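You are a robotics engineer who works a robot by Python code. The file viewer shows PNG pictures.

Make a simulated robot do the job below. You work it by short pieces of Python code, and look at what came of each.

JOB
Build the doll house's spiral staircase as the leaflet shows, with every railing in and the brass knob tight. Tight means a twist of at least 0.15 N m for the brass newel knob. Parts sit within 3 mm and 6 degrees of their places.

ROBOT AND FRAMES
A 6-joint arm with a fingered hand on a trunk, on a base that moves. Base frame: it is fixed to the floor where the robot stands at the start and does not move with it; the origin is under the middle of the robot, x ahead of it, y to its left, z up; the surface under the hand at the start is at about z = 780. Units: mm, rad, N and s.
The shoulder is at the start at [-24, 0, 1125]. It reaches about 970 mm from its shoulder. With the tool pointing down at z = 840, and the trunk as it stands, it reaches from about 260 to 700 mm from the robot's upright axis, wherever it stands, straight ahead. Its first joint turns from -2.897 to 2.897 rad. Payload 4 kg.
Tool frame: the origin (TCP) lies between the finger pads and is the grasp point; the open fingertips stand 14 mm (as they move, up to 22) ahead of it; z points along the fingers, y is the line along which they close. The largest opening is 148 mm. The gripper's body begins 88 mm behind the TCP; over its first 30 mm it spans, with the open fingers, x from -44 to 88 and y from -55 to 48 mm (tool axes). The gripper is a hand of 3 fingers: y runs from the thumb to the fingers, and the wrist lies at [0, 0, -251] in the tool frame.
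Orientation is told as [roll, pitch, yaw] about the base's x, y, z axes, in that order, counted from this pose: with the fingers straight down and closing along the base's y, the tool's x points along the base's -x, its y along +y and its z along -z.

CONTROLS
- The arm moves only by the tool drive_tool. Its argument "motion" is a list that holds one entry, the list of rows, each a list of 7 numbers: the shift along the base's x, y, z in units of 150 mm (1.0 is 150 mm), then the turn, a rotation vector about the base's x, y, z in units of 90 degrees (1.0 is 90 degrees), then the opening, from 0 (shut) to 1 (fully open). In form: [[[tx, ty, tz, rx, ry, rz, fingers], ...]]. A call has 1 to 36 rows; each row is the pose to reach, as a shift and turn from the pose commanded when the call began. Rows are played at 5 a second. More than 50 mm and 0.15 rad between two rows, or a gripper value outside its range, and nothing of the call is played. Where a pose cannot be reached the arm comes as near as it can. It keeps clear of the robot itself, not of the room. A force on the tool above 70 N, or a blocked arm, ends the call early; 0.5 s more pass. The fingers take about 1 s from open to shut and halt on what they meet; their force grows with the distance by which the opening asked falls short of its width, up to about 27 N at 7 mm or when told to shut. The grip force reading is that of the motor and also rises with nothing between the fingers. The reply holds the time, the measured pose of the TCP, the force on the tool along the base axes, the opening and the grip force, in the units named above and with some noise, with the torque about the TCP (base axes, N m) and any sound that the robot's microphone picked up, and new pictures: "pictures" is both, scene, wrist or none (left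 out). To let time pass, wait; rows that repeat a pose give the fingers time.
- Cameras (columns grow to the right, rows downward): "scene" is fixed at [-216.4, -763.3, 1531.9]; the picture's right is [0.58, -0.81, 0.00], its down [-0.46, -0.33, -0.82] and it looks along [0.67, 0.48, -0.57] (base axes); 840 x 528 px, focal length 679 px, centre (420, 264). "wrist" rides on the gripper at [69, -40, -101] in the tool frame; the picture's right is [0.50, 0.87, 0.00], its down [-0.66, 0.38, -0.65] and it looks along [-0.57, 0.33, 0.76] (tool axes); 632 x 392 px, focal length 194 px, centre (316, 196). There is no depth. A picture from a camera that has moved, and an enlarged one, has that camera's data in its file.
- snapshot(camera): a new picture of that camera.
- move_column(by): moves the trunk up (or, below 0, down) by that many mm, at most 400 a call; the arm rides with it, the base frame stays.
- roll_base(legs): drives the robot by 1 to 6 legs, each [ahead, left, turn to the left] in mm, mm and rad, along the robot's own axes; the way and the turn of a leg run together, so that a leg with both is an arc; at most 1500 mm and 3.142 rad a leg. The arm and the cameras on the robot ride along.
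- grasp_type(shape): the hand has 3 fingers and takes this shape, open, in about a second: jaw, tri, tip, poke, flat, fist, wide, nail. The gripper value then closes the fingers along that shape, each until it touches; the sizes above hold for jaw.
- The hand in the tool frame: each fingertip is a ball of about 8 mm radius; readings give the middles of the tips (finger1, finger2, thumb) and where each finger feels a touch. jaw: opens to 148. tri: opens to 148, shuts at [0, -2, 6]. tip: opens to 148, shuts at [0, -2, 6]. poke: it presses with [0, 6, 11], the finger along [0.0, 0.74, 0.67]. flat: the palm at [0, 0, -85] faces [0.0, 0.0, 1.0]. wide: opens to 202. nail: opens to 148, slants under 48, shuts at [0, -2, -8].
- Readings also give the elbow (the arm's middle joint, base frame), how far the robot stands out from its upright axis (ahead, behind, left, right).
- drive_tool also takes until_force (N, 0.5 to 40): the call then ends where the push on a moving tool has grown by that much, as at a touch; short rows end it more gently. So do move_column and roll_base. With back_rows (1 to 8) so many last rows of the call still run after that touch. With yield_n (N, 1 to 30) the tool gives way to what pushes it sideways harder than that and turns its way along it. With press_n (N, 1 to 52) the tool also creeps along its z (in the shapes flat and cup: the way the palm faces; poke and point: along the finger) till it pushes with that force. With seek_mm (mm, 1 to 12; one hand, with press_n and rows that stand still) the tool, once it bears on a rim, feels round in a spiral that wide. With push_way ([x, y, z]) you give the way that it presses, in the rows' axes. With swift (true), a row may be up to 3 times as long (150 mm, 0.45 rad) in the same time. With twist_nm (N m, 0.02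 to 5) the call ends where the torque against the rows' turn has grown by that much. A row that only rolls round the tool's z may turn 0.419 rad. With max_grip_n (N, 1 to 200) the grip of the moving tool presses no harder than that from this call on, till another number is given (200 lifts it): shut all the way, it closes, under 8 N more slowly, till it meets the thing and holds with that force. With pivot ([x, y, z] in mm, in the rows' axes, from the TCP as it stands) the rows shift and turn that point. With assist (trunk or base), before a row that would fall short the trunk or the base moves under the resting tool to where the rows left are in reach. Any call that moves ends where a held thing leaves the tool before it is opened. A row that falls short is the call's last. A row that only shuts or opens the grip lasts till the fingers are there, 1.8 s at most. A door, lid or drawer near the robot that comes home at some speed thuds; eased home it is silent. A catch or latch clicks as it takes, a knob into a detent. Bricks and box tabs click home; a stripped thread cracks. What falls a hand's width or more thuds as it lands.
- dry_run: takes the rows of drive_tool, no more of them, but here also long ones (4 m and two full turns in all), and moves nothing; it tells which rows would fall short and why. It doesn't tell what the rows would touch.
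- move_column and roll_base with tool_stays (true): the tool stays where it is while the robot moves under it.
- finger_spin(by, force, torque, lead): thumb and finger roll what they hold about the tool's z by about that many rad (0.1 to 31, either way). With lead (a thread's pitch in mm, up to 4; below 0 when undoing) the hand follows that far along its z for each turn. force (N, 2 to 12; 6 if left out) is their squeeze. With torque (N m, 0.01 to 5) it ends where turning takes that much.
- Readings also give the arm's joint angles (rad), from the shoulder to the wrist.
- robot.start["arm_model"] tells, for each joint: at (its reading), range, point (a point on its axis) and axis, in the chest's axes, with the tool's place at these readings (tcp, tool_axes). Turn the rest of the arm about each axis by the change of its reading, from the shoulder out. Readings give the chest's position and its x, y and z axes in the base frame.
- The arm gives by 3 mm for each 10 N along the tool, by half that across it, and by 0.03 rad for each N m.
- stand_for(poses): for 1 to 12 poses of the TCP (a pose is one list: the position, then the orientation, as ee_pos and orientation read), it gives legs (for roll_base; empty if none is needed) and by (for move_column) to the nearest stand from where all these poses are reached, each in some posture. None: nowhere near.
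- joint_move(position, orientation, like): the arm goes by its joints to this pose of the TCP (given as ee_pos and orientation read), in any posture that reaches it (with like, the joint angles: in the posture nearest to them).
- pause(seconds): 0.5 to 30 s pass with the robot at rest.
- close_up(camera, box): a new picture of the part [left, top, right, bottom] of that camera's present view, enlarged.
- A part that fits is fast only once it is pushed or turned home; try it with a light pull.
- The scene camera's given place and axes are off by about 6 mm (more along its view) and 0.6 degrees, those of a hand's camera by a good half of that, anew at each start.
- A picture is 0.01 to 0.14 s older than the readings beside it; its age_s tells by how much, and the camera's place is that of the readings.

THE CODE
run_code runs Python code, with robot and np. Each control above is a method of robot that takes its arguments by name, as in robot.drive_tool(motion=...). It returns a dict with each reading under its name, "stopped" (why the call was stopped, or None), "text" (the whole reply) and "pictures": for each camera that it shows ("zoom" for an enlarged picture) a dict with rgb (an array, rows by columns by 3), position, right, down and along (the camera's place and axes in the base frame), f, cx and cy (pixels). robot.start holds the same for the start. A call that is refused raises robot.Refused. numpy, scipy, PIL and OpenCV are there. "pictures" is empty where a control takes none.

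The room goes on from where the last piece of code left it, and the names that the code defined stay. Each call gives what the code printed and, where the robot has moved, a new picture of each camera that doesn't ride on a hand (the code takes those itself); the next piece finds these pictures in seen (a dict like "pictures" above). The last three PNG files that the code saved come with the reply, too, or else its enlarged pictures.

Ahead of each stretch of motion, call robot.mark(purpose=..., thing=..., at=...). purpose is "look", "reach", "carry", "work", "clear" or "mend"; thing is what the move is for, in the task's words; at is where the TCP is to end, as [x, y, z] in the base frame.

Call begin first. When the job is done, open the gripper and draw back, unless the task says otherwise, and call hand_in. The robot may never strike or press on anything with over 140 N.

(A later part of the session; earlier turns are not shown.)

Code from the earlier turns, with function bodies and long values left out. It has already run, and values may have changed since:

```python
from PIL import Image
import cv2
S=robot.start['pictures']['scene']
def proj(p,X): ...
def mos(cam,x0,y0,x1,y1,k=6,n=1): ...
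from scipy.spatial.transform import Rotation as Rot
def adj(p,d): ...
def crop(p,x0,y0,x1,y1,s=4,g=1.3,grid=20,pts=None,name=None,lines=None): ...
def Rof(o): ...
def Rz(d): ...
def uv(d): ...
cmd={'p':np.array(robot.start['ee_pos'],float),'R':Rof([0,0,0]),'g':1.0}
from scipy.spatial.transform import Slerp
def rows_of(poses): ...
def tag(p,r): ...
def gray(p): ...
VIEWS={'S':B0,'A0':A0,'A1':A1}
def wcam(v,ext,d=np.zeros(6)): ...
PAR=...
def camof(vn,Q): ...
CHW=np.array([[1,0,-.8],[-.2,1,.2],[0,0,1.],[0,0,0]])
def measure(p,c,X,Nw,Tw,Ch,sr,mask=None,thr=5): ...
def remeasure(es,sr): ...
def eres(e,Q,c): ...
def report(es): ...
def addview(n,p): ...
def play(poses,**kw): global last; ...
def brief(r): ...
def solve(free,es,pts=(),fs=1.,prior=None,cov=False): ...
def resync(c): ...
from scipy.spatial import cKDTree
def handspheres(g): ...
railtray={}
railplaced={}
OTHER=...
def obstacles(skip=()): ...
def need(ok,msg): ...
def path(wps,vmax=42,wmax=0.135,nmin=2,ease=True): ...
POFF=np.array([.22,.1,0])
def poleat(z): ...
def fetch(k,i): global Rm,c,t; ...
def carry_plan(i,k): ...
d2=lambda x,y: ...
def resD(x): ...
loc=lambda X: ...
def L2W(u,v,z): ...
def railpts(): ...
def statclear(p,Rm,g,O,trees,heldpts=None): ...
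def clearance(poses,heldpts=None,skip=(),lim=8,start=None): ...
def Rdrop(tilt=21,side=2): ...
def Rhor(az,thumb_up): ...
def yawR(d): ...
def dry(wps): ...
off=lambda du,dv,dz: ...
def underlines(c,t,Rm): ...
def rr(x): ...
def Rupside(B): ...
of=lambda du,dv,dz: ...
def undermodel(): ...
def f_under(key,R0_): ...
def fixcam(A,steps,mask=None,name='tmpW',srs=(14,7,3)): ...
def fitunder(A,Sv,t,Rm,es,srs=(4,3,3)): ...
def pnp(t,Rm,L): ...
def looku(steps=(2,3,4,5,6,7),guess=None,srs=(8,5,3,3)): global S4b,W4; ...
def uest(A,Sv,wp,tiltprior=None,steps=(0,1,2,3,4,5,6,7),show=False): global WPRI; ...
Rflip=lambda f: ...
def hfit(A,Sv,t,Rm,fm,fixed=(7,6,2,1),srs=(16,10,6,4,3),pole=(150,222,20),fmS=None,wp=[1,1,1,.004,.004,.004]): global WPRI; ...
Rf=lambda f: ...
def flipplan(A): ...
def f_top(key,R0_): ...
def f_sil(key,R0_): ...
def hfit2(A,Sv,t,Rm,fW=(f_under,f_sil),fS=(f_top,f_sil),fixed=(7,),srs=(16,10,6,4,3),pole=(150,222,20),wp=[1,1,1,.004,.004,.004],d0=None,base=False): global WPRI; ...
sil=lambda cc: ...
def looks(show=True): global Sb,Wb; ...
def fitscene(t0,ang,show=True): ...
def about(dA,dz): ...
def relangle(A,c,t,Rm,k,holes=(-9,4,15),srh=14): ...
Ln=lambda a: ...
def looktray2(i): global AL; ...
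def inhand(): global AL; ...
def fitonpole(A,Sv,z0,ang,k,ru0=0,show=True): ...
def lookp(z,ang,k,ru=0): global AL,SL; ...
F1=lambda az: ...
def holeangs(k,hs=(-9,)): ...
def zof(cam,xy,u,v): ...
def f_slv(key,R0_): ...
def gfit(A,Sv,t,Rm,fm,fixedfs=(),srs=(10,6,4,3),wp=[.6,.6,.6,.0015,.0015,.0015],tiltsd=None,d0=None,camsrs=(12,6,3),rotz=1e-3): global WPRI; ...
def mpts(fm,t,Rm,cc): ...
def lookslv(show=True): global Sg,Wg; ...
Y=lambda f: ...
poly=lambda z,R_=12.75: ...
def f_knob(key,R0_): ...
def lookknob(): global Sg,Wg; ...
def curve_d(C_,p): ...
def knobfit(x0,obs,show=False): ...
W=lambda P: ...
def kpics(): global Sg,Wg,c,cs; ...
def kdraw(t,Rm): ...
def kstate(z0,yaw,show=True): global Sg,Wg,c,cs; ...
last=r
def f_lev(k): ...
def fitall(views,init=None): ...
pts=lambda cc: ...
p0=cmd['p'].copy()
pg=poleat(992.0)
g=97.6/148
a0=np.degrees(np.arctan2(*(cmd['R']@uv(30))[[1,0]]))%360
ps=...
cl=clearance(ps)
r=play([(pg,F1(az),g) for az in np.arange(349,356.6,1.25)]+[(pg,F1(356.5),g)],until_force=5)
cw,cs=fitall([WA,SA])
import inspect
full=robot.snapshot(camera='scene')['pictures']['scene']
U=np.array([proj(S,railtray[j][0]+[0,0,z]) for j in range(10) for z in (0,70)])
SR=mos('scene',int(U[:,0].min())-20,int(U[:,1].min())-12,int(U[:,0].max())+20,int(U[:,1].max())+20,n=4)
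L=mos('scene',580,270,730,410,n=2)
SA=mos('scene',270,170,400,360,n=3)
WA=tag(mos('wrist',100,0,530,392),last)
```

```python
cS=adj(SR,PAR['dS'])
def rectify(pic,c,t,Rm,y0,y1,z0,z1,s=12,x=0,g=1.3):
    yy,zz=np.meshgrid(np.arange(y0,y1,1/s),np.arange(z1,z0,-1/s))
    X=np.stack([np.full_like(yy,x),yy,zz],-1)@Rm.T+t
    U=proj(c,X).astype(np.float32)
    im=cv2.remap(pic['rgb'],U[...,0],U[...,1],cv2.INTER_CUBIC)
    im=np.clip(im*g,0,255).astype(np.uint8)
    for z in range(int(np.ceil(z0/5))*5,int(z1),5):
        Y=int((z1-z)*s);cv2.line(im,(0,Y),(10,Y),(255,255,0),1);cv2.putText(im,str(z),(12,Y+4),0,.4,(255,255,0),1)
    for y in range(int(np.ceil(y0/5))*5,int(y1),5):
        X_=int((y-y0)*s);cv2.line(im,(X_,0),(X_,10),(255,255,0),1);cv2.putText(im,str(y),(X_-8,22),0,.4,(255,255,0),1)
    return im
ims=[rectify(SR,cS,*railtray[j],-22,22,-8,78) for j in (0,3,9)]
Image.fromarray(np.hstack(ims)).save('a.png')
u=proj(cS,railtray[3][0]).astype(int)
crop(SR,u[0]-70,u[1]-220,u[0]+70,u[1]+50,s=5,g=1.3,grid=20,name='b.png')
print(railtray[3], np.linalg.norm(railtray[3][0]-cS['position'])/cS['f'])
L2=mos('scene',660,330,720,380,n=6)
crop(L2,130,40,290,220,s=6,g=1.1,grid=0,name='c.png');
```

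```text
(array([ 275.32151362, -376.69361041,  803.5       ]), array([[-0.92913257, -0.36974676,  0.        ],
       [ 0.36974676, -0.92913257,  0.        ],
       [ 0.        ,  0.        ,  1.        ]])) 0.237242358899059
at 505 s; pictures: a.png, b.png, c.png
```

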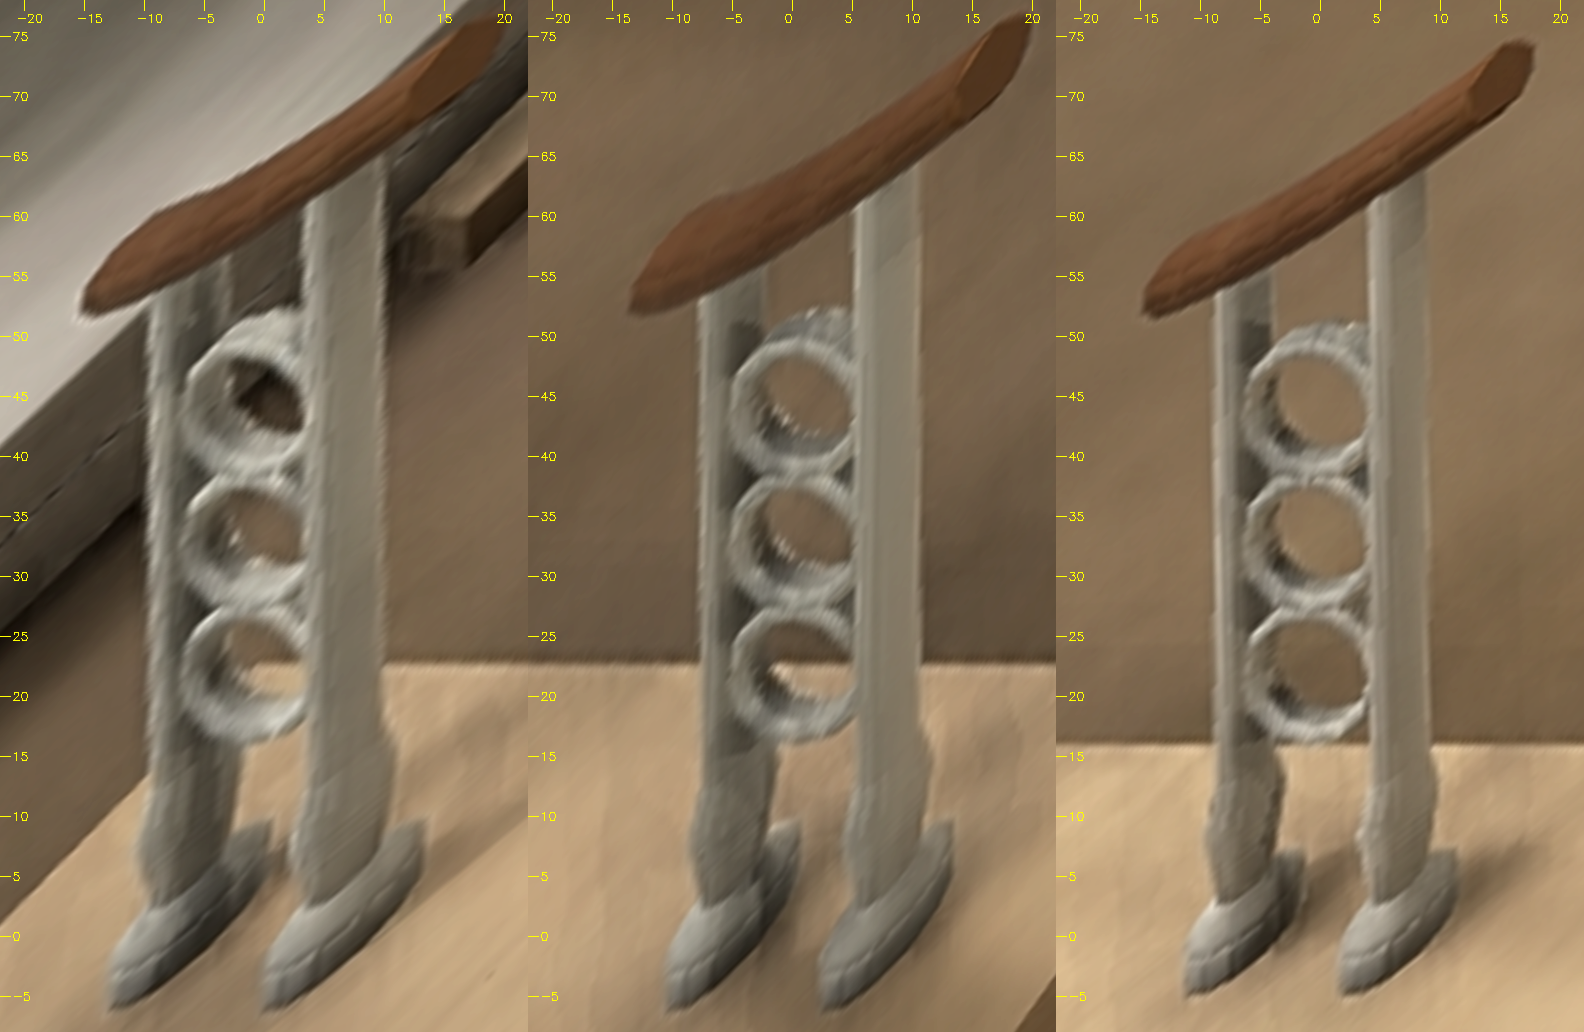

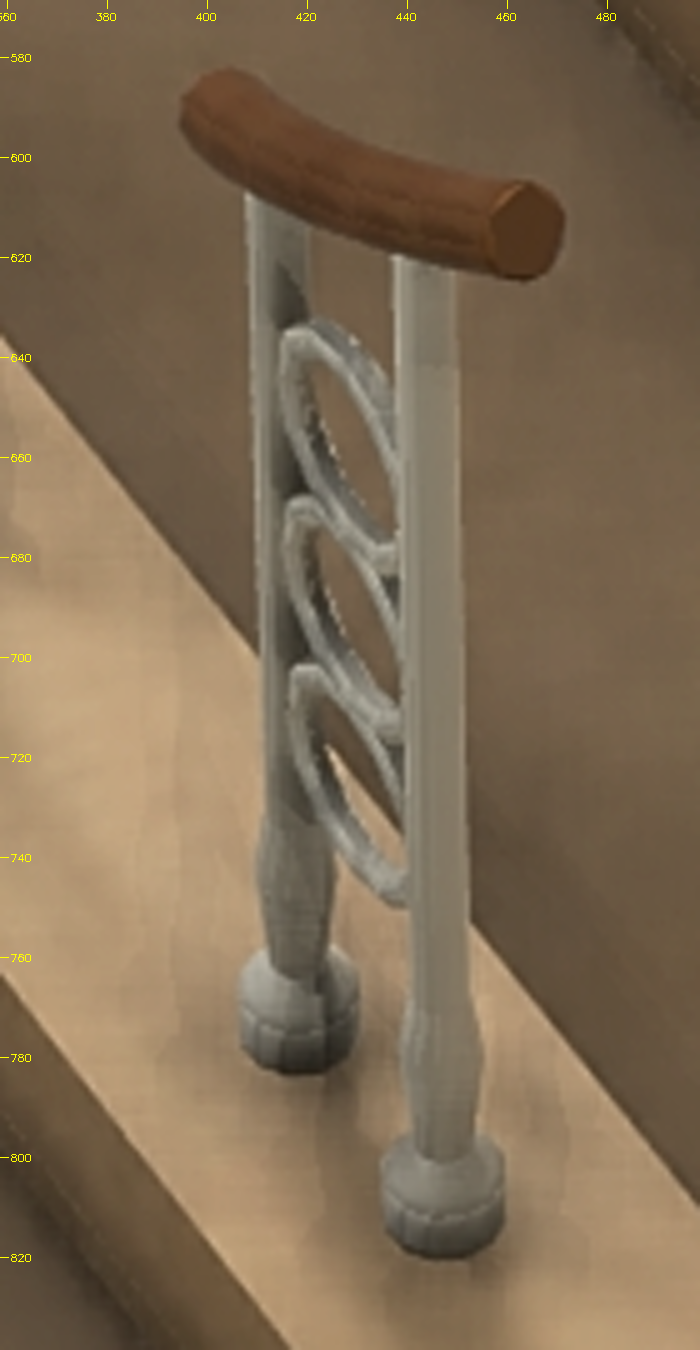

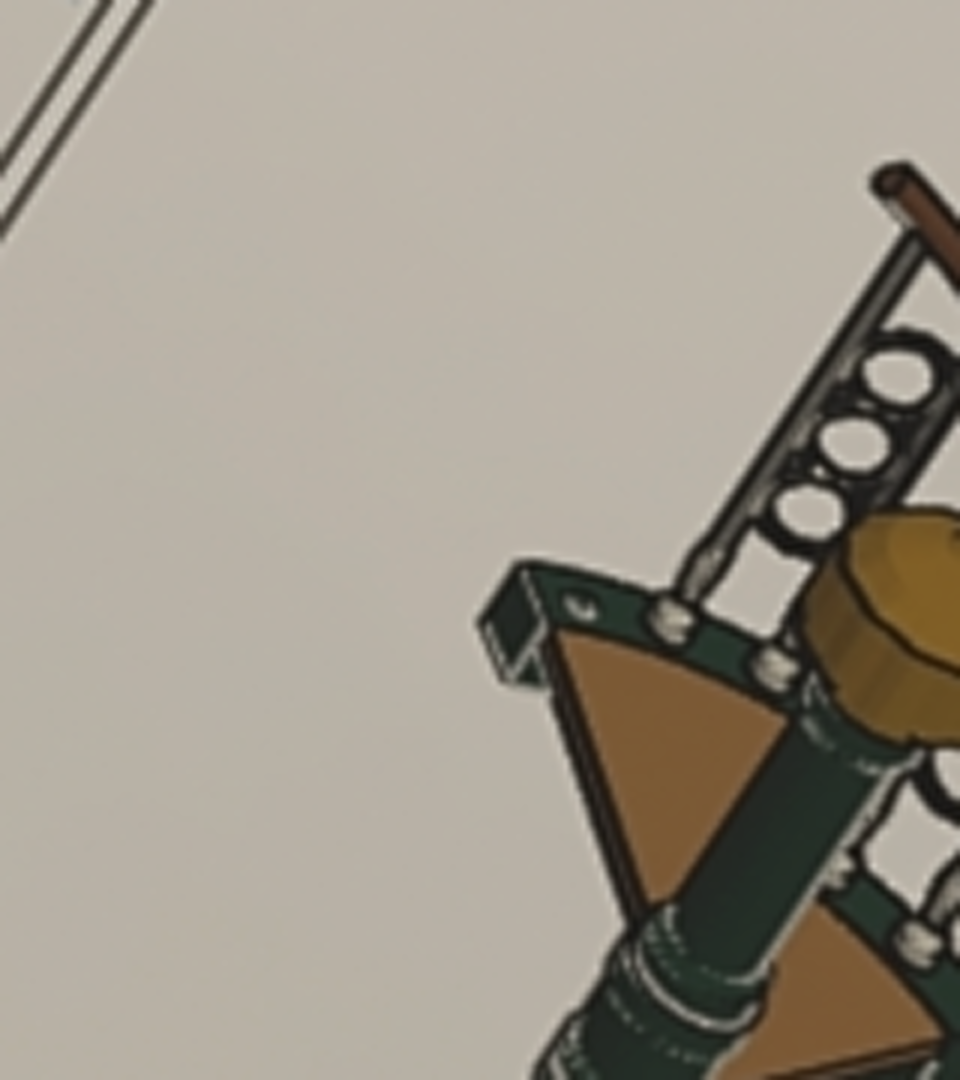

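```python
L2=mos('scene',670,310,700,338,n=8)
crop(L2,0,0,180,168,s=6,g=1.1,grid=0,name='c.png')
# railing model: x outward, y uphill, z up, origin between the feet at seat level
RG=dict(y=6.43,rp=1.35,rf=2.9,hz=62.5,sl=.585,rh=2.25,am=13.5,pin=7.,rpin=1.5)
def hr(a): return np.array([56.8*np.cos(np.radians(a))-56.43,56.8*np.sin(np.radians(a)),RG['hz']+a*RG['sl']])
def railedges(t,Rm,c,parts=('post','foot','rail'),zmax=99):
    X=[];N=[];T=[];lab=[];ax=Rm[:,2];o=np.array(c['position'])
    for s in(-1,1):
        b=t+Rm[:,1]*s*RG['y'];e=np.cross(b-o,ax);e/=np.linalg.norm(e);n_=np.cross(ax,e);n_*=np.sign(n_@(o-b))
        if 'post' in parts:
            for z in np.arange(15,min(56+3*s,zmax),2.5):
                for q in(-1,1): X.append(b+ax*z+q*RG['rp']*e);N.append(q*e);T.append(ax);lab.append('post')
        if 'foot' in parts:
            for z in(.7,1.4,2.1):
                for q in(-1,1): X.append(b+ax*z+q*RG['rf']*e);N.append(q*e);T.append(ax);lab.append('foot')
            for a_ in np.radians(np.arange(-75,76,15)):
                u_=np.cos(a_)*n_+np.sin(a_)*e;X.append(b+RG['rf']*u_);N.append(u_);T.append(np.cross(ax,u_));lab.append('foot')
            for a_ in np.radians([-120,-105,105,120]):
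                u_=np.cos(a_)*n_+np.sin(a_)*e;X.append(b+RG['rf']*u_+2.6*ax);N.append(u_);T.append(np.cross(ax,u_));lab.append('foot')
    if 'rail' in parts:
        for a_ in np.linspace(-12,12,17):
            b=t+Rm@hr(a_);d=Rm@(hr(a_+.1)-hr(a_-.1));d/=np.linalg.norm(d);e=np.cross(b-o,d);e/=np.linalg.norm(e)
            for q in(-1,1): X.append(b+q*RG['rh']*e);N.append(q*e);T.append(d);lab.append('rail')
        for s in(-1,1):
            a_=s*RG['am'];b=t+Rm@hr(a_);d=s*Rm@(hr(a_+.1)-hr(a_-.1));d/=np.linalg.norm(d);e=np.cross(b-o,d);e/=np.linalg.norm(e);n_=np.cross(d,e)
            v=(b-o)/np.linalg.norm(b-o);n_*=np.sign(n_@(d-v*(d@v)))
            for w in np.radians([-50,-25,0,25,50]):
                u_=np.cos(w)*n_+np.sin(w)*e;X.append(b+RG['rh']*u_);N.append(u_);T.append(np.cross(d,u_));lab.append('rail')
    return np.array(X),np.array(N),np.array(T),np.array(lab)
ims=[]
for j in (3,7,9,0):
    X=railedges(*railtray[j],cS)[0];u=proj(cS,railtray[j][0]).astype(int)
    ims.append(crop(SR,u[0]-45,u[1]-220,u[0]+45,u[1]+40,s=4,g=1.3,grid=20,pts=proj(cS,X)))
Image.fromarray(np.hstack([i[:1040] if i.shape[0]>=1040 else np.pad(i,((1040-i.shape[0],0),(0,0),(0,0))) for i in ims])).save('a.png')
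```

```text
at 505 s; pictures: c.png, a.png
```

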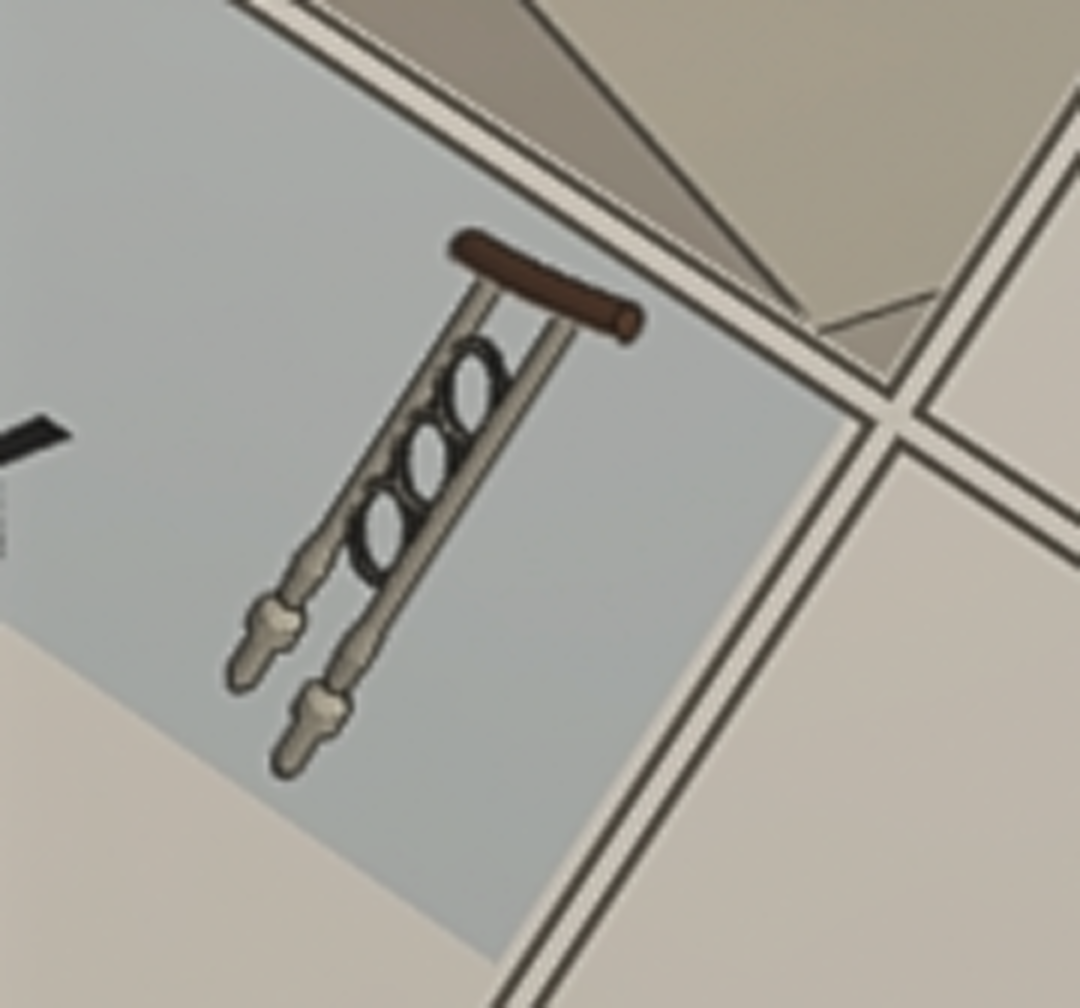

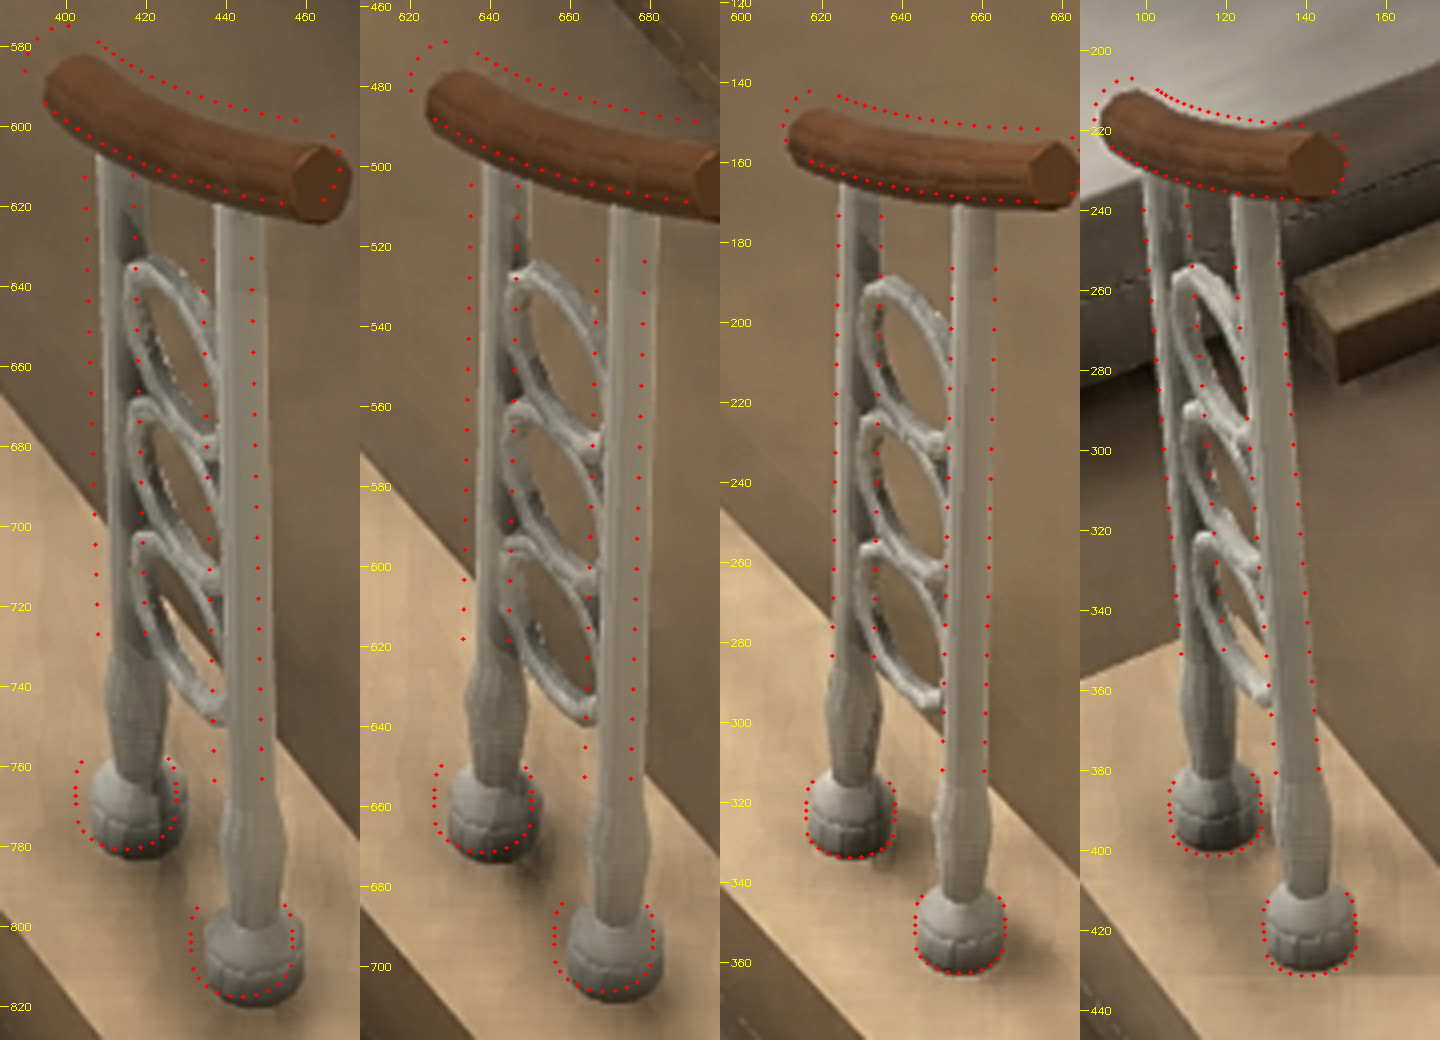

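```python
RGK=['rp','rf','hz','sl','rh','am','y']
PAR['rg']=np.array([RG[k] for k in RGK])
def f_rtray(j):
    def f(Q,c):
        RG.update(zip(RGK,Q['rg']));x=Q[f'rt{j}']
        X,N,T,lab=railedges(np.r_[x[:2],803.5],Rz(x[2]),c);return X,N,T,np.full(len(X),-1)
    return f
addview('SR',SR)
es=[]
for j in range(10):
    PAR[f'rt{j}']=np.r_[railtray[j][0][:2],158.3];es.append(dict(v='SR',f=f_rtray(j),mask=None,sig=1.))
import time;t0=time.time()
for j in range(10):
    for sr in (10,4): remeasure([es[j]],sr);solve([f'rt{j}'],[es[j]],fs=max(1,sr/4),prior=lambda Q:np.r_[(Q[f'rt{j}'][2]-158.3)/.1])
for sr in (4,3):
    remeasure(es,sr);solve(['rg'],es)
    for j in range(10): solve([f'rt{j}'],[es[j]],prior=lambda Q:np.r_[(Q[f'rt{j}'][2]-158.3)/.3])
print(time.time()-t0);report(es);print(dict(zip(RGK,PAR['rg'].round(3))))
for j in range(10): print(j,PAR[f'rt{j}'].round(2),loc(np.r_[PAR[f'rt{j}'][:2],0]),(PAR[f'rt{j}'][:2]-railtray[j][0][:2]).round(2))
ims=[]
for j in (3,7,9,0):
    X=es[j]['f'](PAR,cS)[0];u=proj(cS,railtray[j][0]).astype(int)
    ims.append(crop(SR,u[0]-45,u[1]-220,u[0]+55,u[1]+40,s=4,g=1.3,grid=20,pts=proj(cS,X)))
Image.fromarray(np.hstack([i[:1040] if i.shape[0]>=1040 else np.pad(i,((1040-i.shape[0],0),(0,0),(0,0))) for i in ims])).save('a.png')
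```

```text
19.015570640563965
  SR f_rtray 121/143 rms 0.51;  SR f_rtray 124/139 rms 0.56;  SR f_rtray 117/138 rms 0.48;  SR f_rtray 129/140 rms 0.50;  SR f_rtray 126/143 rms 0.45;  SR f_rtray 126/137 rms 0.49;  SR f_rtray 128/139 rms 0.53;  SR f_rtray 138/146 rms 0.53;  SR f_rtray 125/144 rms 0.51;  SR f_rtray 129/136 rms 0.57;
{'rp': np.float64(1.444), 'rf': np.float64(2.673), 'hz': np.float64(62.103), 'sl': np.float64(0.598), 'rh': np.float64(2.072), 'am': np.float64(13.378), 'y': np.float64(6.448)}
0 [ 330.   -239.41  158.25] [ -51.8 -134.4    0. ] [-0.   -0.14]
1 [ 311.57 -285.64  158.25] [ -51.8 -184.2    0. ] [-0.21 -0.56]
2 [ 293.16 -331.86  158.21] [ -51.8 -233.9    0. ] [-0.39 -0.97]
3 [ 274.77 -378.09  158.28] [ -51.8 -283.7    0. ] [-0.56 -1.4 ]
4 [ 387.35 -262.21  158.32] [  10.  -134.4    0. ] [-0.16 -0.05]
5 [ 368.9  -308.46  158.31] [   9.9 -184.2    0. ] [-0.39 -0.49]
6 [ 350.52 -354.65  158.34] [   9.9 -233.9    0. ] [-0.55 -0.88]
7 [ 332.12 -400.88  158.35] [   9.9 -283.7    0. ] [-0.71 -1.3 ]
8 [ 444.66 -285.06  158.28] [  71.7 -134.5    0. ] [-0.37 -0.02]
9 [ 426.28 -331.28  158.39] [  71.7 -184.2    0. ] [-0.53 -0.43]
at 505 s; pictures: a.png
```

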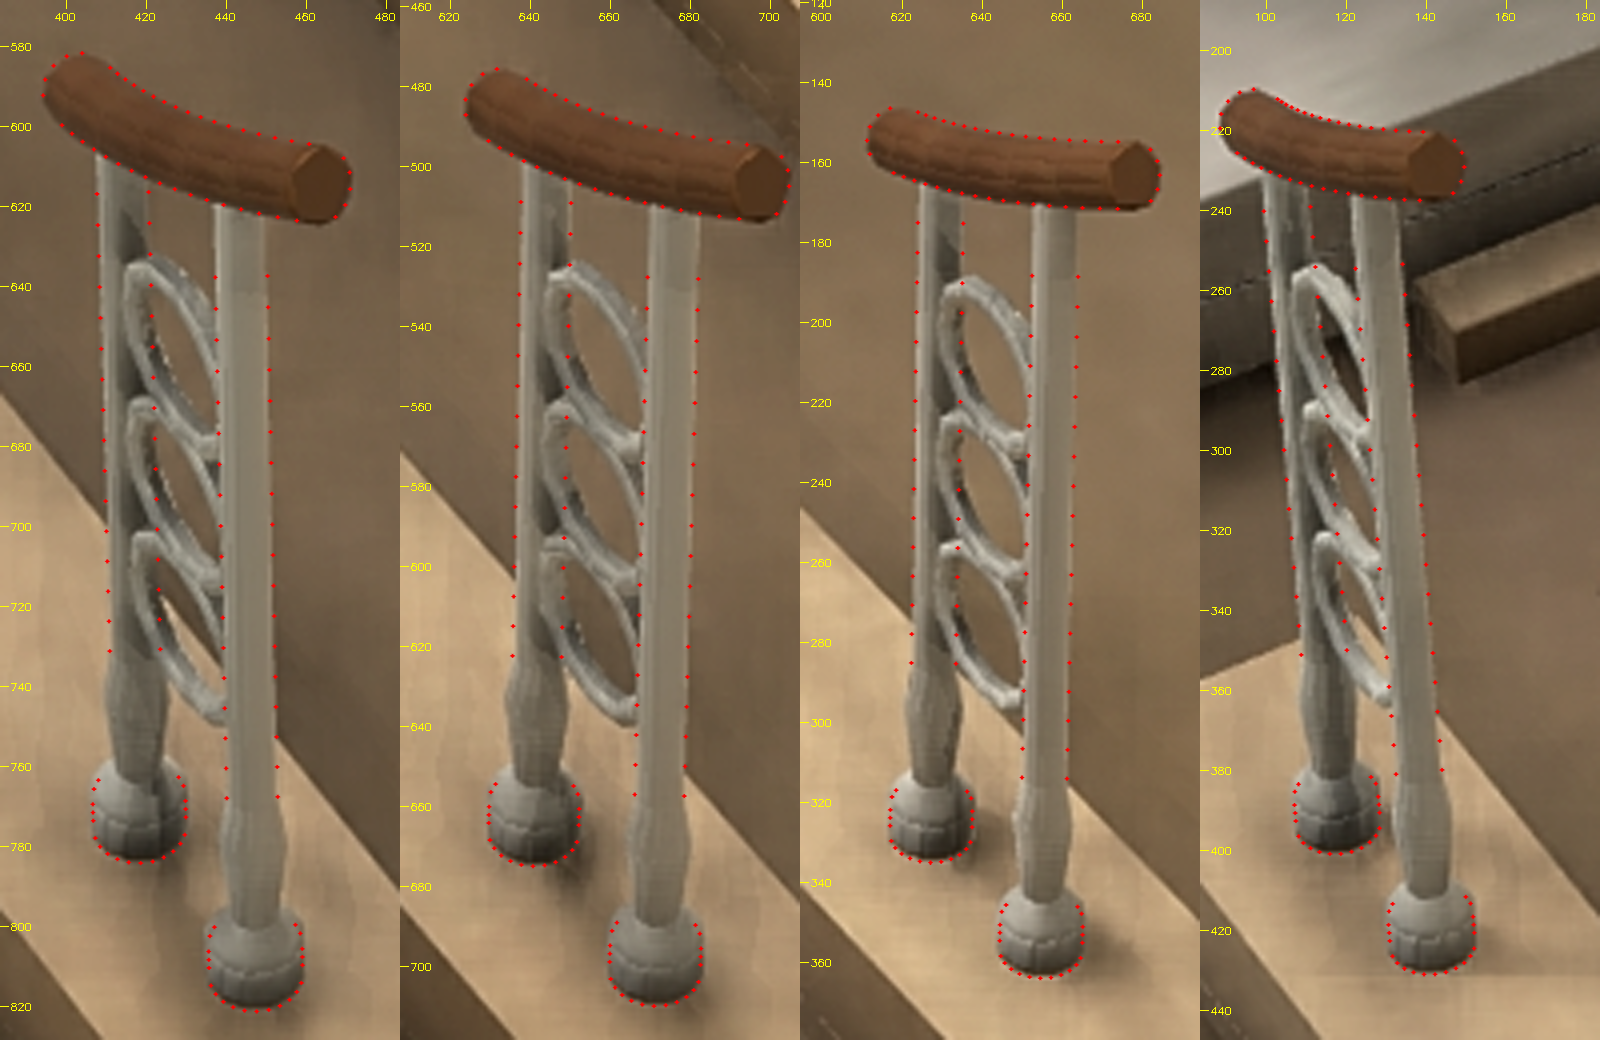

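```python
RG.update(zip(RGK,PAR['rg']));VIEWS.pop('SR',None)
for j in range(10): railtray[j]=(np.r_[PAR[f'rt{j}'][:2],803.5],Rz(158.3))
Rx=lambda d:Rot.from_euler('x',d,degrees=True).as_matrix()
def gripT(lam=22,psi=-210,x=3.0,zc=44.7,y=0):
    GR=Rx(-lam)@yawR(psi);return np.array([x,y,zc])-GR@[0,0,6.],GR
def seat(k):
    a,z=PAR[f'st{k}'];B=PAR['base'];c=np.r_[B[:2]+POFF[:2]+np.array(PAR['ptilt'])*(z-B[2])/237,z]
    return c+56.43*uv(a-2.5),Rz(a-2.5)
def tcp_on(t,Rm,G): return t+Rm@G[0],Rm@G[1]
print(POFF,PAR['Rh'],[ (np.round(seat(k)[0],1)) for k in range(10)])
sv=dict(railplaced)
for lam,psi,x in((22,-210,3),(26,-210,3),(30,-210,3),(-22,-270,-3),(22,-150,-3)):
    print('lean',lam,psi);G=gripT(lam,psi,x)
    for k in range(10):
        railplaced.clear();railplaced.update({i:seat(i) for i in range(k)})
        O=obstacles();tr={n:cKDTree(v[0]) for n,v in O.items()}
        p,Rm=tcp_on(*seat(k),G);o={}
        for g in (3,16):
            for key,d in statclear(p,Rm,g/148,O,tr).items():
                if d<4: o.setdefault(key,[]).append(round(d,1))
        print('  ',k+1,o)
railplaced.clear()
```

```text
[0.22 0.1  0.  ] [56.78810297] [array([408.5, -80.1, 826.3]), array([383.7, -97.5, 844.2]), array([ 371.8, -123.5,  862.1]), array([ 374.4, -152.7,  880. ]), array([ 391.4, -176.6,  897.9]), array([ 418.1, -188.8,  915.8]), array([ 446.9, -186.1,  933.6]), array([ 471. , -169. ,  951.4]), array([ 483.1, -142. ,  969.3]), array([ 480. , -112.8,  987.1])]
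lean 22 -210
   1 {('step6', 'finger'): [3.8, 1.3], ('step7', 'finger'): [3.8, 1.3]}
   2 {('step7', 'finger'): [3.8, 1.3], ('step8', 'finger'): [3.8, 1.4], ('rail1', 'tip'): [2.4, 2.7]}
   3 {('step8', 'finger'): [3.9, 1.4], ('step9', 'finger'): [3.9, 1.4], ('rail2', 'tip'): [1.0, 1.8]}
   4 {('step9', 'finger'): [3.9, 1.4], ('step10', 'finger'): [4.0, 1.5], ('rail3', 'tip'): [1.6, 2.1]}
   5 {('step10', 'finger'): [3.9, 1.5], ('rail4', 'tip'): [1.6, 2.1], ('sleeve', 'finger'): [3.8, 1.5]}
   6 {('rail5', 'tip'): [1.6, 2.2], ('sleeve', 'finger'): [3.8, 1.6]}
   7 {('rail6', 'tip'): [1.3, 2.0], ('sleeve', 'finger'): [3.8, 1.5], ('knob', 'finger'): [3.7, 1.8]}
   8 {('rail7', 'tip'): [1.7, 2.2], ('knob', 'finger'): [-1.2, -3.5]}
   9 {('rail8', 'tip'): [1.8, 2.3], ('knob', 'finger'): [1.5, -1.6]}
   10 {('rail9', 'tip'): [1.6, 2.2]}
lean 26 -210
   1 {('step6', 'finger'): [3.9], ('step7', 'finger'): [3.9]}
   2 {('rail1', 'tip'): [2.5, 2.7], ('step7', 'finger'): [3.9], ('step8', 'finger'): [4.0]}
   3 {('rail2', 'tip'): [1.1, 1.9], ('step8', 'finger'): [4.0], ('step9', 'finger'): [4.0]}
   4 {('rail3', 'tip'): [1.6, 2.2], ('step9', 'finger'): [4.0]}
   5 {('rail4', 'tip'): [1.7, 2.2]}
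   6 {('rail5', 'tip'): [1.7, 2.2]}
   7 {('rail6', 'tip'): [1.4, 2.0]}
   8 {('rail7', 'tip'): [1.8, 2.3], ('knob', 'finger'): [1.3, -0.7]}
   9 {('rail8', 'tip'): [1.9, 2.3], ('knob', 'finger'): [3.0, 0.1]}
   10 {('rail9', 'tip'): [1.7, 2.2]}
lean 30 -210
   1 {}
   2 {('rail1', 'tip'): [2.6, 2.9]}
   3 {('rail2', 'tip'): [1.2, 2.0]}
   4 {('rail3', 'tip'): [1.7, 2.3]}
   5 {('rail4', 'tip'): [1.8, 2.3]}
   6 {('rail5', 'tip'): [1.8, 2.4]}
   7 {('rail6', 'tip'): [1.5, 2.1]}
   8 {('rail7', 'tip'): [1.9, 2.4], ('knob', 'finger'): [4.0, 2.1]}
   9 {('rail8', 'tip'): [2.0, 2.5], ('knob', 'finger'): [1.9]}
   10 {('rail9', 'tip'): [1.8, 2.3]}
lean -22 -270
   1 {('step10', 'palm'): [-13.4, -13.4]}
   2 {('rail1', 'tip'): [-3.5, -2.7]}
   3 {('rail2', 'tip'): [-3.3, -2.4]}
   4 {('rail3', 'tip'): [-3.4, -2.5]}
   5 {('rail4', 'tip'): [-3.4, -2.5]}
   6 {('rail5', 'tip'): [-3.4, -2.5]}
   7 {('rail6', 'tip'): [-3.4, -2.5]}
   8 {('rail7', 'tip'): [-3.4, -2.6]}
   9 {('rail8', 'tip'): [-3.4, -2.6]}
   10 {('rail9', 'tip'): [-3.4, -2.6]}
lean 22 -150
   1 {}
   2 {('rail1', 'tip'): [-0.7, -1.8]}
   3 {('rail2', 'tip'): [-1.6, -1.7]}
   4 {('rail3', 'tip'): [-1.3, -1.7]}
   5 {('rail4', 'tip'): [-1.2, -1.7]}
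   6 {('rail5', 'tip'): [-1.2, -1.7]}
   7 {('rail6', 'tip'): [-1.4, -1.7]}
   8 {('rail7', 'tip'): [-1.1, -1.7]}
   9 {('rail8', 'tip'): [-1.1, -1.7]}
   10 {('rail9', 'tip'): [-1.2, -1.7]}
at 505 s; pictures: none, as the robot has not moved
```

```python
def gposes(A,t,lam,psi=-210,x=3.0,zc=44.7):
    return tcp_on(t,Rz(A),gripT(lam,psi,x,zc))
def dry2(ps):
    r=robot.dry_run(motion=[rows_of([(p,Rm,.2) for p,Rm in ps])]);return r['text'].split('fingertips')[0]
ORDER=[3,2,1,0,7,6,5,4,9,8]
up=(np.r_[cmd['p'][:2],1090],cmd['R'])
for k in range(10):
    lam=31 if k in(7,8) else 26
    j=ORDER[k];A=PAR[f'st{k}'][0]-2.5
    if k>=6: A-=360
    ps=[up]
    tj=railtray[j][0]
    ps.append(gposes(110,np.r_[(tj[:2]+up[0][:2])/2,1030],lam/2))
    ps.append(gposes(158.3,tj+[0,0,60],lam));ps.append(gposes(158.3,tj,lam));ps.append(gposes(158.3,tj+[0,0,100],lam))
    ts=seat(k)[0]
    for f in (.33,.66,1): ps.append(gposes(158.3+f*(A-158.3),np.r_[tj[:2]+f*(ts[:2]-tj[:2]),max(ts[2]+60,903)],lam))
    ps.append(gposes(A,ts,lam))
    print(k+1,round(A-210,1),dry2(ps)[:600])
```

```text
1 -100.4 every row is in reach

2 -69.3 every row is in reach

3 -39.9 every row is in reach

4 -9.8 every row is in reach

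5 20.3 every row is in reach

6 50.5 every row is in reach

7 -279.7 would fall short: row 8, 9 (row 8: joint 6 at its end (1 is at the shoulder); short by 4.0 mm and 0.105 rad; the last pose is in reach with the trunk moved by -200.0 mm; with assist the robot looks for a place from which the rows are in reach)

8 -249.4 every row is in reach

9 -219.1 every row is in reach

10 -188.9 every row is in reach
at 505 s; pictures: scene
```

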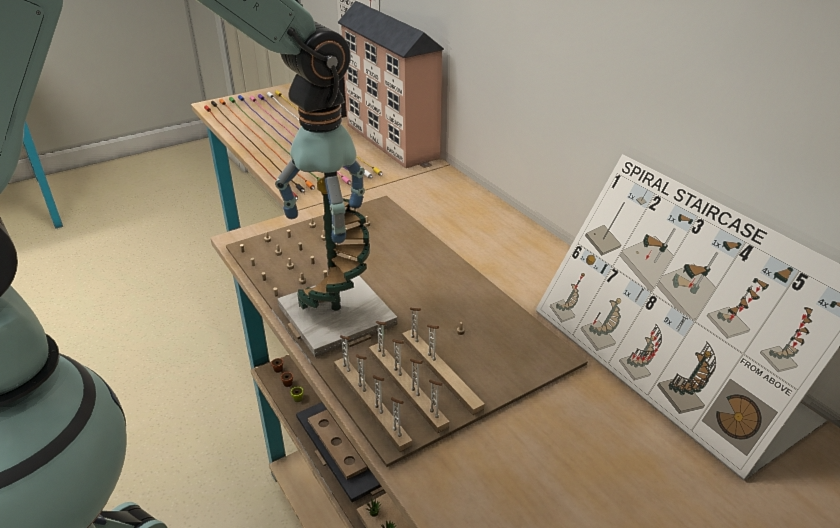

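```python
resync(cw)
G=gripT(26);j=3
pg,Rg=tcp_on(*railtray[j],G);Rr=railtray[j][1]
ph=pg+Rr@[0,3,14]
p0=cmd['p'].copy();R0_=cmd['R'].copy();g0=cmd['g']
Sl=Slerp([0,1],Rot.from_matrix([Rz(-3)@R0_,Rg]))
Ri=lambda f:Sl(f).as_matrix()
wps=[(p0+[0,0,3],Rz(-3)@R0_,g0),(p0+[0,0,40],Rz(-3)@R0_,g0),(p0+[0,0,85],Ri(0.02),g0),(p0+[-28,-42,102],Ri(.18),.5),(np.r_[335,-285,1040],Ri(.62),.3),(ph+Rr@[0,14,70],Ri(1),32/148),(ph,Rg,32/148)]
ps=path(wps);print(len(ps),clearance(ps))
print(robot.dry_run(motion=[rows_of(ps)])['text'].split('fingertips')[0])
print(np.round([q[0] for q in ps],0))
```

```text
21 {('step10', 'tip'): (1.0, 0)}
every row is in reach

[[ 428. -133.  997.]
 [ 428. -133. 1035.]
 [ 428. -133. 1076.]
 [ 420. -144. 1088.]
 [ 405. -167. 1093.]
 [ 393. -185. 1093.]
 [ 383. -202. 1089.]
 [ 373. -219. 1082.]
 [ 364. -236. 1073.]
 [ 354. -253. 1062.]
 [ 344. -270. 1050.]
 [ 333. -288. 1038.]
 [ 319. -311. 1025.]
 [ 302. -337. 1010.]
 [ 286. -363.  992.]
 [ 273. -383.  971.]
 [ 265. -394.  947.]
 [ 265. -394.  917.]
 [ 267. -388.  888.]
 [ 269. -384.  873.]
 [ 270. -382.  868.]]
at 505 s; pictures: scene
```

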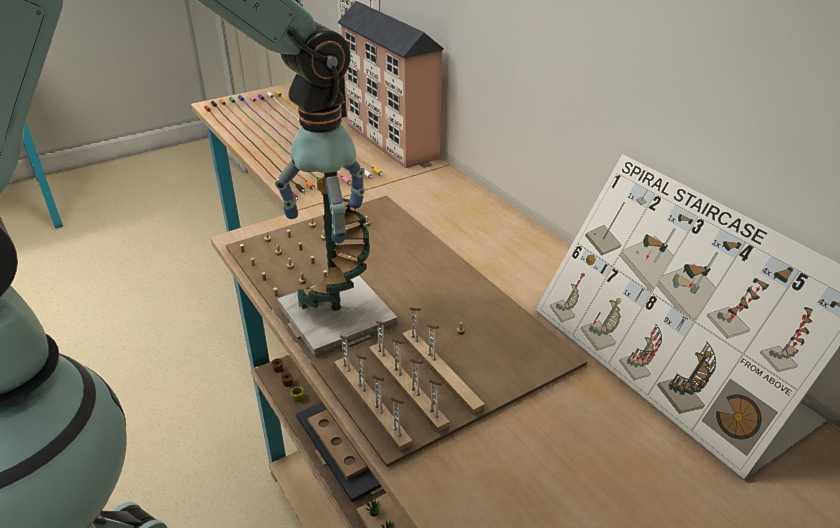

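```python
ph=pg+Rr@[0,6,34]
wps[-2]=(ph+Rr@[0,10,55],Ri(1),32/148);wps[-1]=(ph,Rg,32/148)
ps=path(wps);cl=clearance(ps);print(len(ps),cl);need(all(v[0]>0.5 for v in cl.values()),'clearance')
robot.mark(purpose='reach',thing='first railing',at=[float(x) for x in pg])
r=play(ps+[ps[-1]]*2,max_grip_n=4);print(brief(r));print(np.array(r['ee_pos'])-cmd['p'],np.degrees(Rot.from_matrix(Rof(r['orientation'])@cmd['R'].T).as_rotvec()),r['joint angles'])
A=tag(mos('wrist',200,40,440,260),last);c=wcam(A,PAR['ext'])
X=np.vstack([railedges(*railtray[i],c)[0] for i in (3,2,7,6)])
crop(A,0,0,1440,1320,s=1,g=1.3,grid=100,pts=proj(c,X),name='a.png');
```

```text
21 {('step10', 'tip'): (0.9, 0)}
t=509.2 ee_pos=[267.8, -385.9, 886.2] force=[-0.9, 0.3, -0.2] mean force=[0.01, 0.43, -0.32] torque=[-0.01, 0.01, 0.0] grip_width=31.5 gripper_force=0.1
[-0.98766983 -0.89770018 -1.39276428] [ 0.10387235 -0.37970987  0.17322345] [1.096, 0.757, 0.0, 1.632, 0.52, 1.077, -2.126]
at 509 s; pictures: scene, a.png
```

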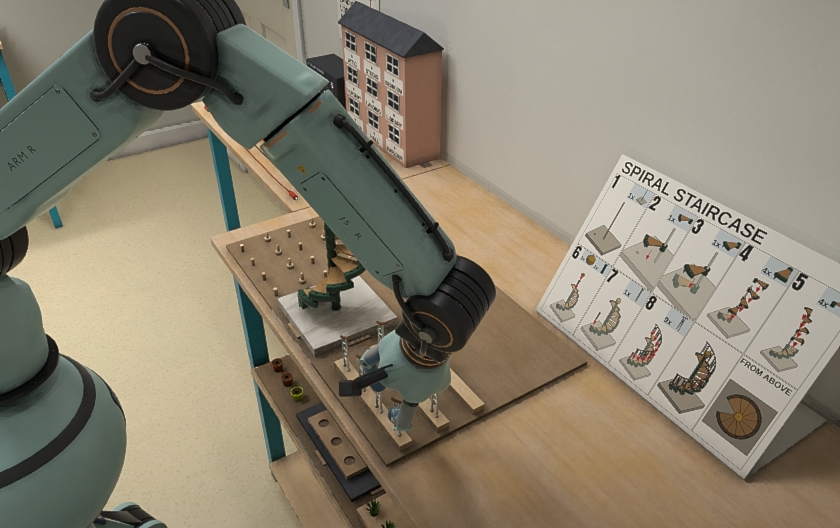

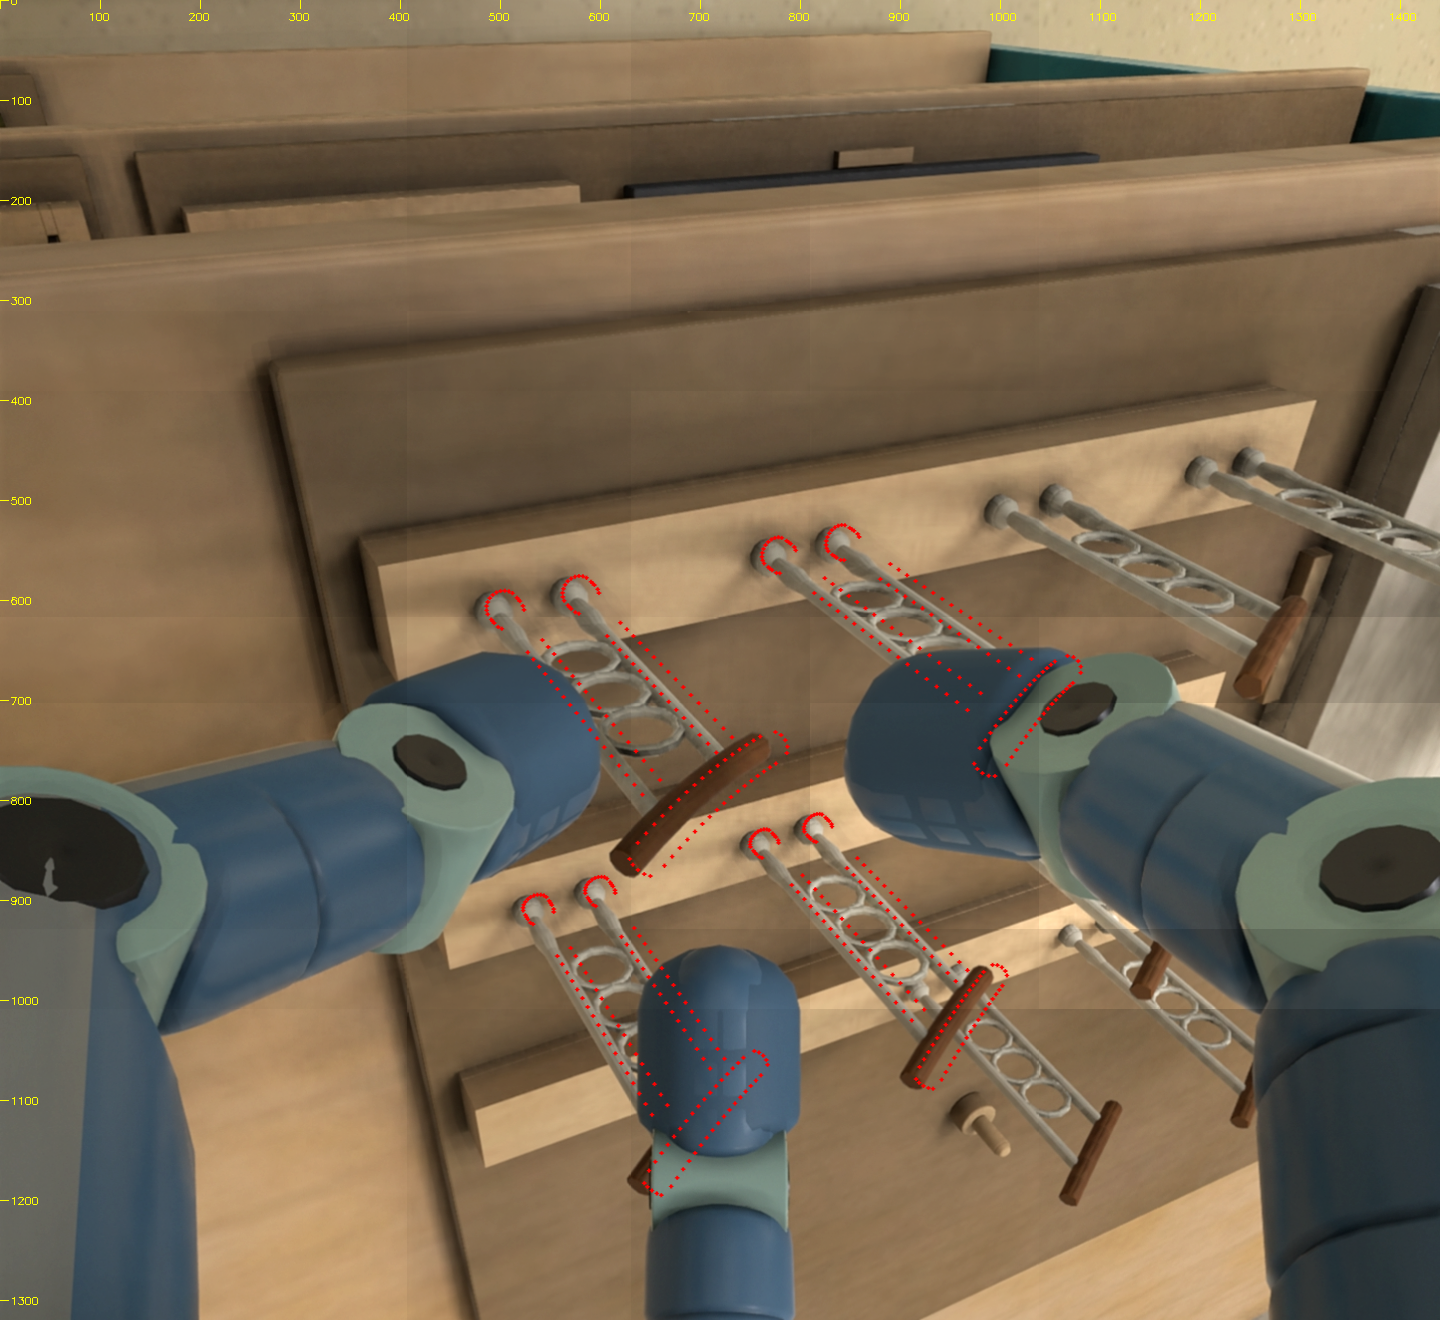

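```python
def occl(X,o,Sp,m=1.0):
    """True where the sight line from o to X passes a sphere (x,y,z,r)"""
    D=X-o;L=np.linalg.norm(D,axis=1);D=D/L[:,None];C=Sp[:,:3]-o;s=D@C.T
    d2=(C**2).sum(1)[None]-s**2
    return ((d2<(Sp[:,3]+m)[None]**2)&(s>0)&(s<L[:,None]+Sp[:,3][None]*.3)).any(1)
def handS(tp,tR,g,cam='wrist'):
    Sp,lab=handspheres(g);lab=np.array(lab)
    if cam=='wrist': Sp=Sp[(lab=='tip')|(lab=='finger')]
    return np.c_[Sp[:,:3]@tR.T+tp,Sp[:,3]]
def railS(t,Rm):
    L=[np.r_[t+Rm@[0,s*6.45,z],1.5] for s in(-1,1) for z in np.arange(3,58+4*s,1.5)]+[np.r_[t+Rm@[0,s*6.45,1.7],2.9] for s in(-1,1)]+[np.r_[t+Rm@hr(a),2.1] for a in np.linspace(-13,13,20)]
    L+=[np.r_[t+Rm@[0,5.2*np.cos(a),z+5.2*np.sin(a)],.8] for z in(22.5,33.6,44.7) for a in np.arange(0,6.28,.35)]
    return np.array(L)
def lm(res,x0,fs,it=6):
    from scipy.optimize import least_squares
    return least_squares(res,x0,loss='linear',max_nfev=it*(len(x0)+1),x_scale='jac')
def rob(q,fs): return np.sign(q)*fs*np.sqrt(np.log1p((q/fs)**2))
def railpart(t,Rm,c,Sp=None,parts=('post','foot','rail')):
    X,N,T,lab=railedges(t,Rm,c,parts);k=np.ones(len(X),bool)
    if Sp is not None: k=~occl(X,np.array(c['position']),Sp)
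    # drop post/foot points hidden by the own handrail
    own=np.array([np.r_[t+Rm@hr(a),2.1] for a in np.linspace(-13,13,20)])
    k&=~(occl(X,np.array(c['position']),own,.3)&(lab!='rail'))
    return X[k],N[k],T[k],np.full(k.sum(),-1)
def camfit(A,models,d0=None,srs=(24,12,6,3),pri=(3,3,3,.008,.008,.008),verbose=True):
    d=np.zeros(6) if d0 is None else np.array(d0,float)
    for sr in srs:
        c=wcam(A,PAR['ext'],d);M=[m(c) for m in models];X,N,T,Ch=[np.concatenate([m[i] for m in M]) for i in range(4)]
        E,Nn,ok=measure(A,c,X,N,T,Ch,sr);X,E,Nn=X[ok],E[ok],Nn[ok];fs=max(.8,sr/4)
        f=lambda d:((proj(wcam(A,PAR['ext'],d),X)-E)*Nn).sum(1)
        so=lm(lambda d:np.r_[rob(f(d),fs),d/np.array(pri)],d,fs);d=so.x
    q=f(d);g=np.abs(q)<1.5;sd=np.sqrt(np.diag(np.linalg.inv(so.jac.T@so.jac)))
    if verbose: print(f'camfit {g.sum()}/{len(q)} rms {np.sqrt(np.mean(q[g]**2)):.2f} d',d[:3].round(2),np.degrees(d[3:]).round(2),'sd',sd[:3].round(2))
    c=wcam(A,PAR['ext'],d);c['d']=d;c['X']=X;c['frac']=g.mean();return c
def rackmodels(A,g,js=None):
    return [(lambda c,j=j:railpart(*railtray[j],c,handS(c['tp'],c['tR'],g))) for j in (js or railtray)]
# coarse start: feet of railing 3 and its handrail ends as seen in the picture
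c=camfit(A,rackmodels(A,31.5/148,[3,2,1,0,7,6,5,9]),d0=np.r_[-1.5*Rr[:,1],0,0,0])
crop(A,400,400,1440,1260,s=1.3,g=1.3,grid=100,pts=proj(c,c['X']),name='a.png')
print('rel. to railing',(Rr.T@(c['tp']-pg)).round(2),np.degrees(Rr.T@Rot.from_matrix(c['tR']@Rg.T).as_rotvec()).round(2))
```

```text
camfit 651/773 rms 0.59 d [0.3  2.   1.37] [-0.17  0.    0.06] sd [0.04 0.03 0.05]
rel. to railing [ 1.04  5.23 33.98] [-0.08  0.38  0.24]
at 509 s; pictures: a.png
```

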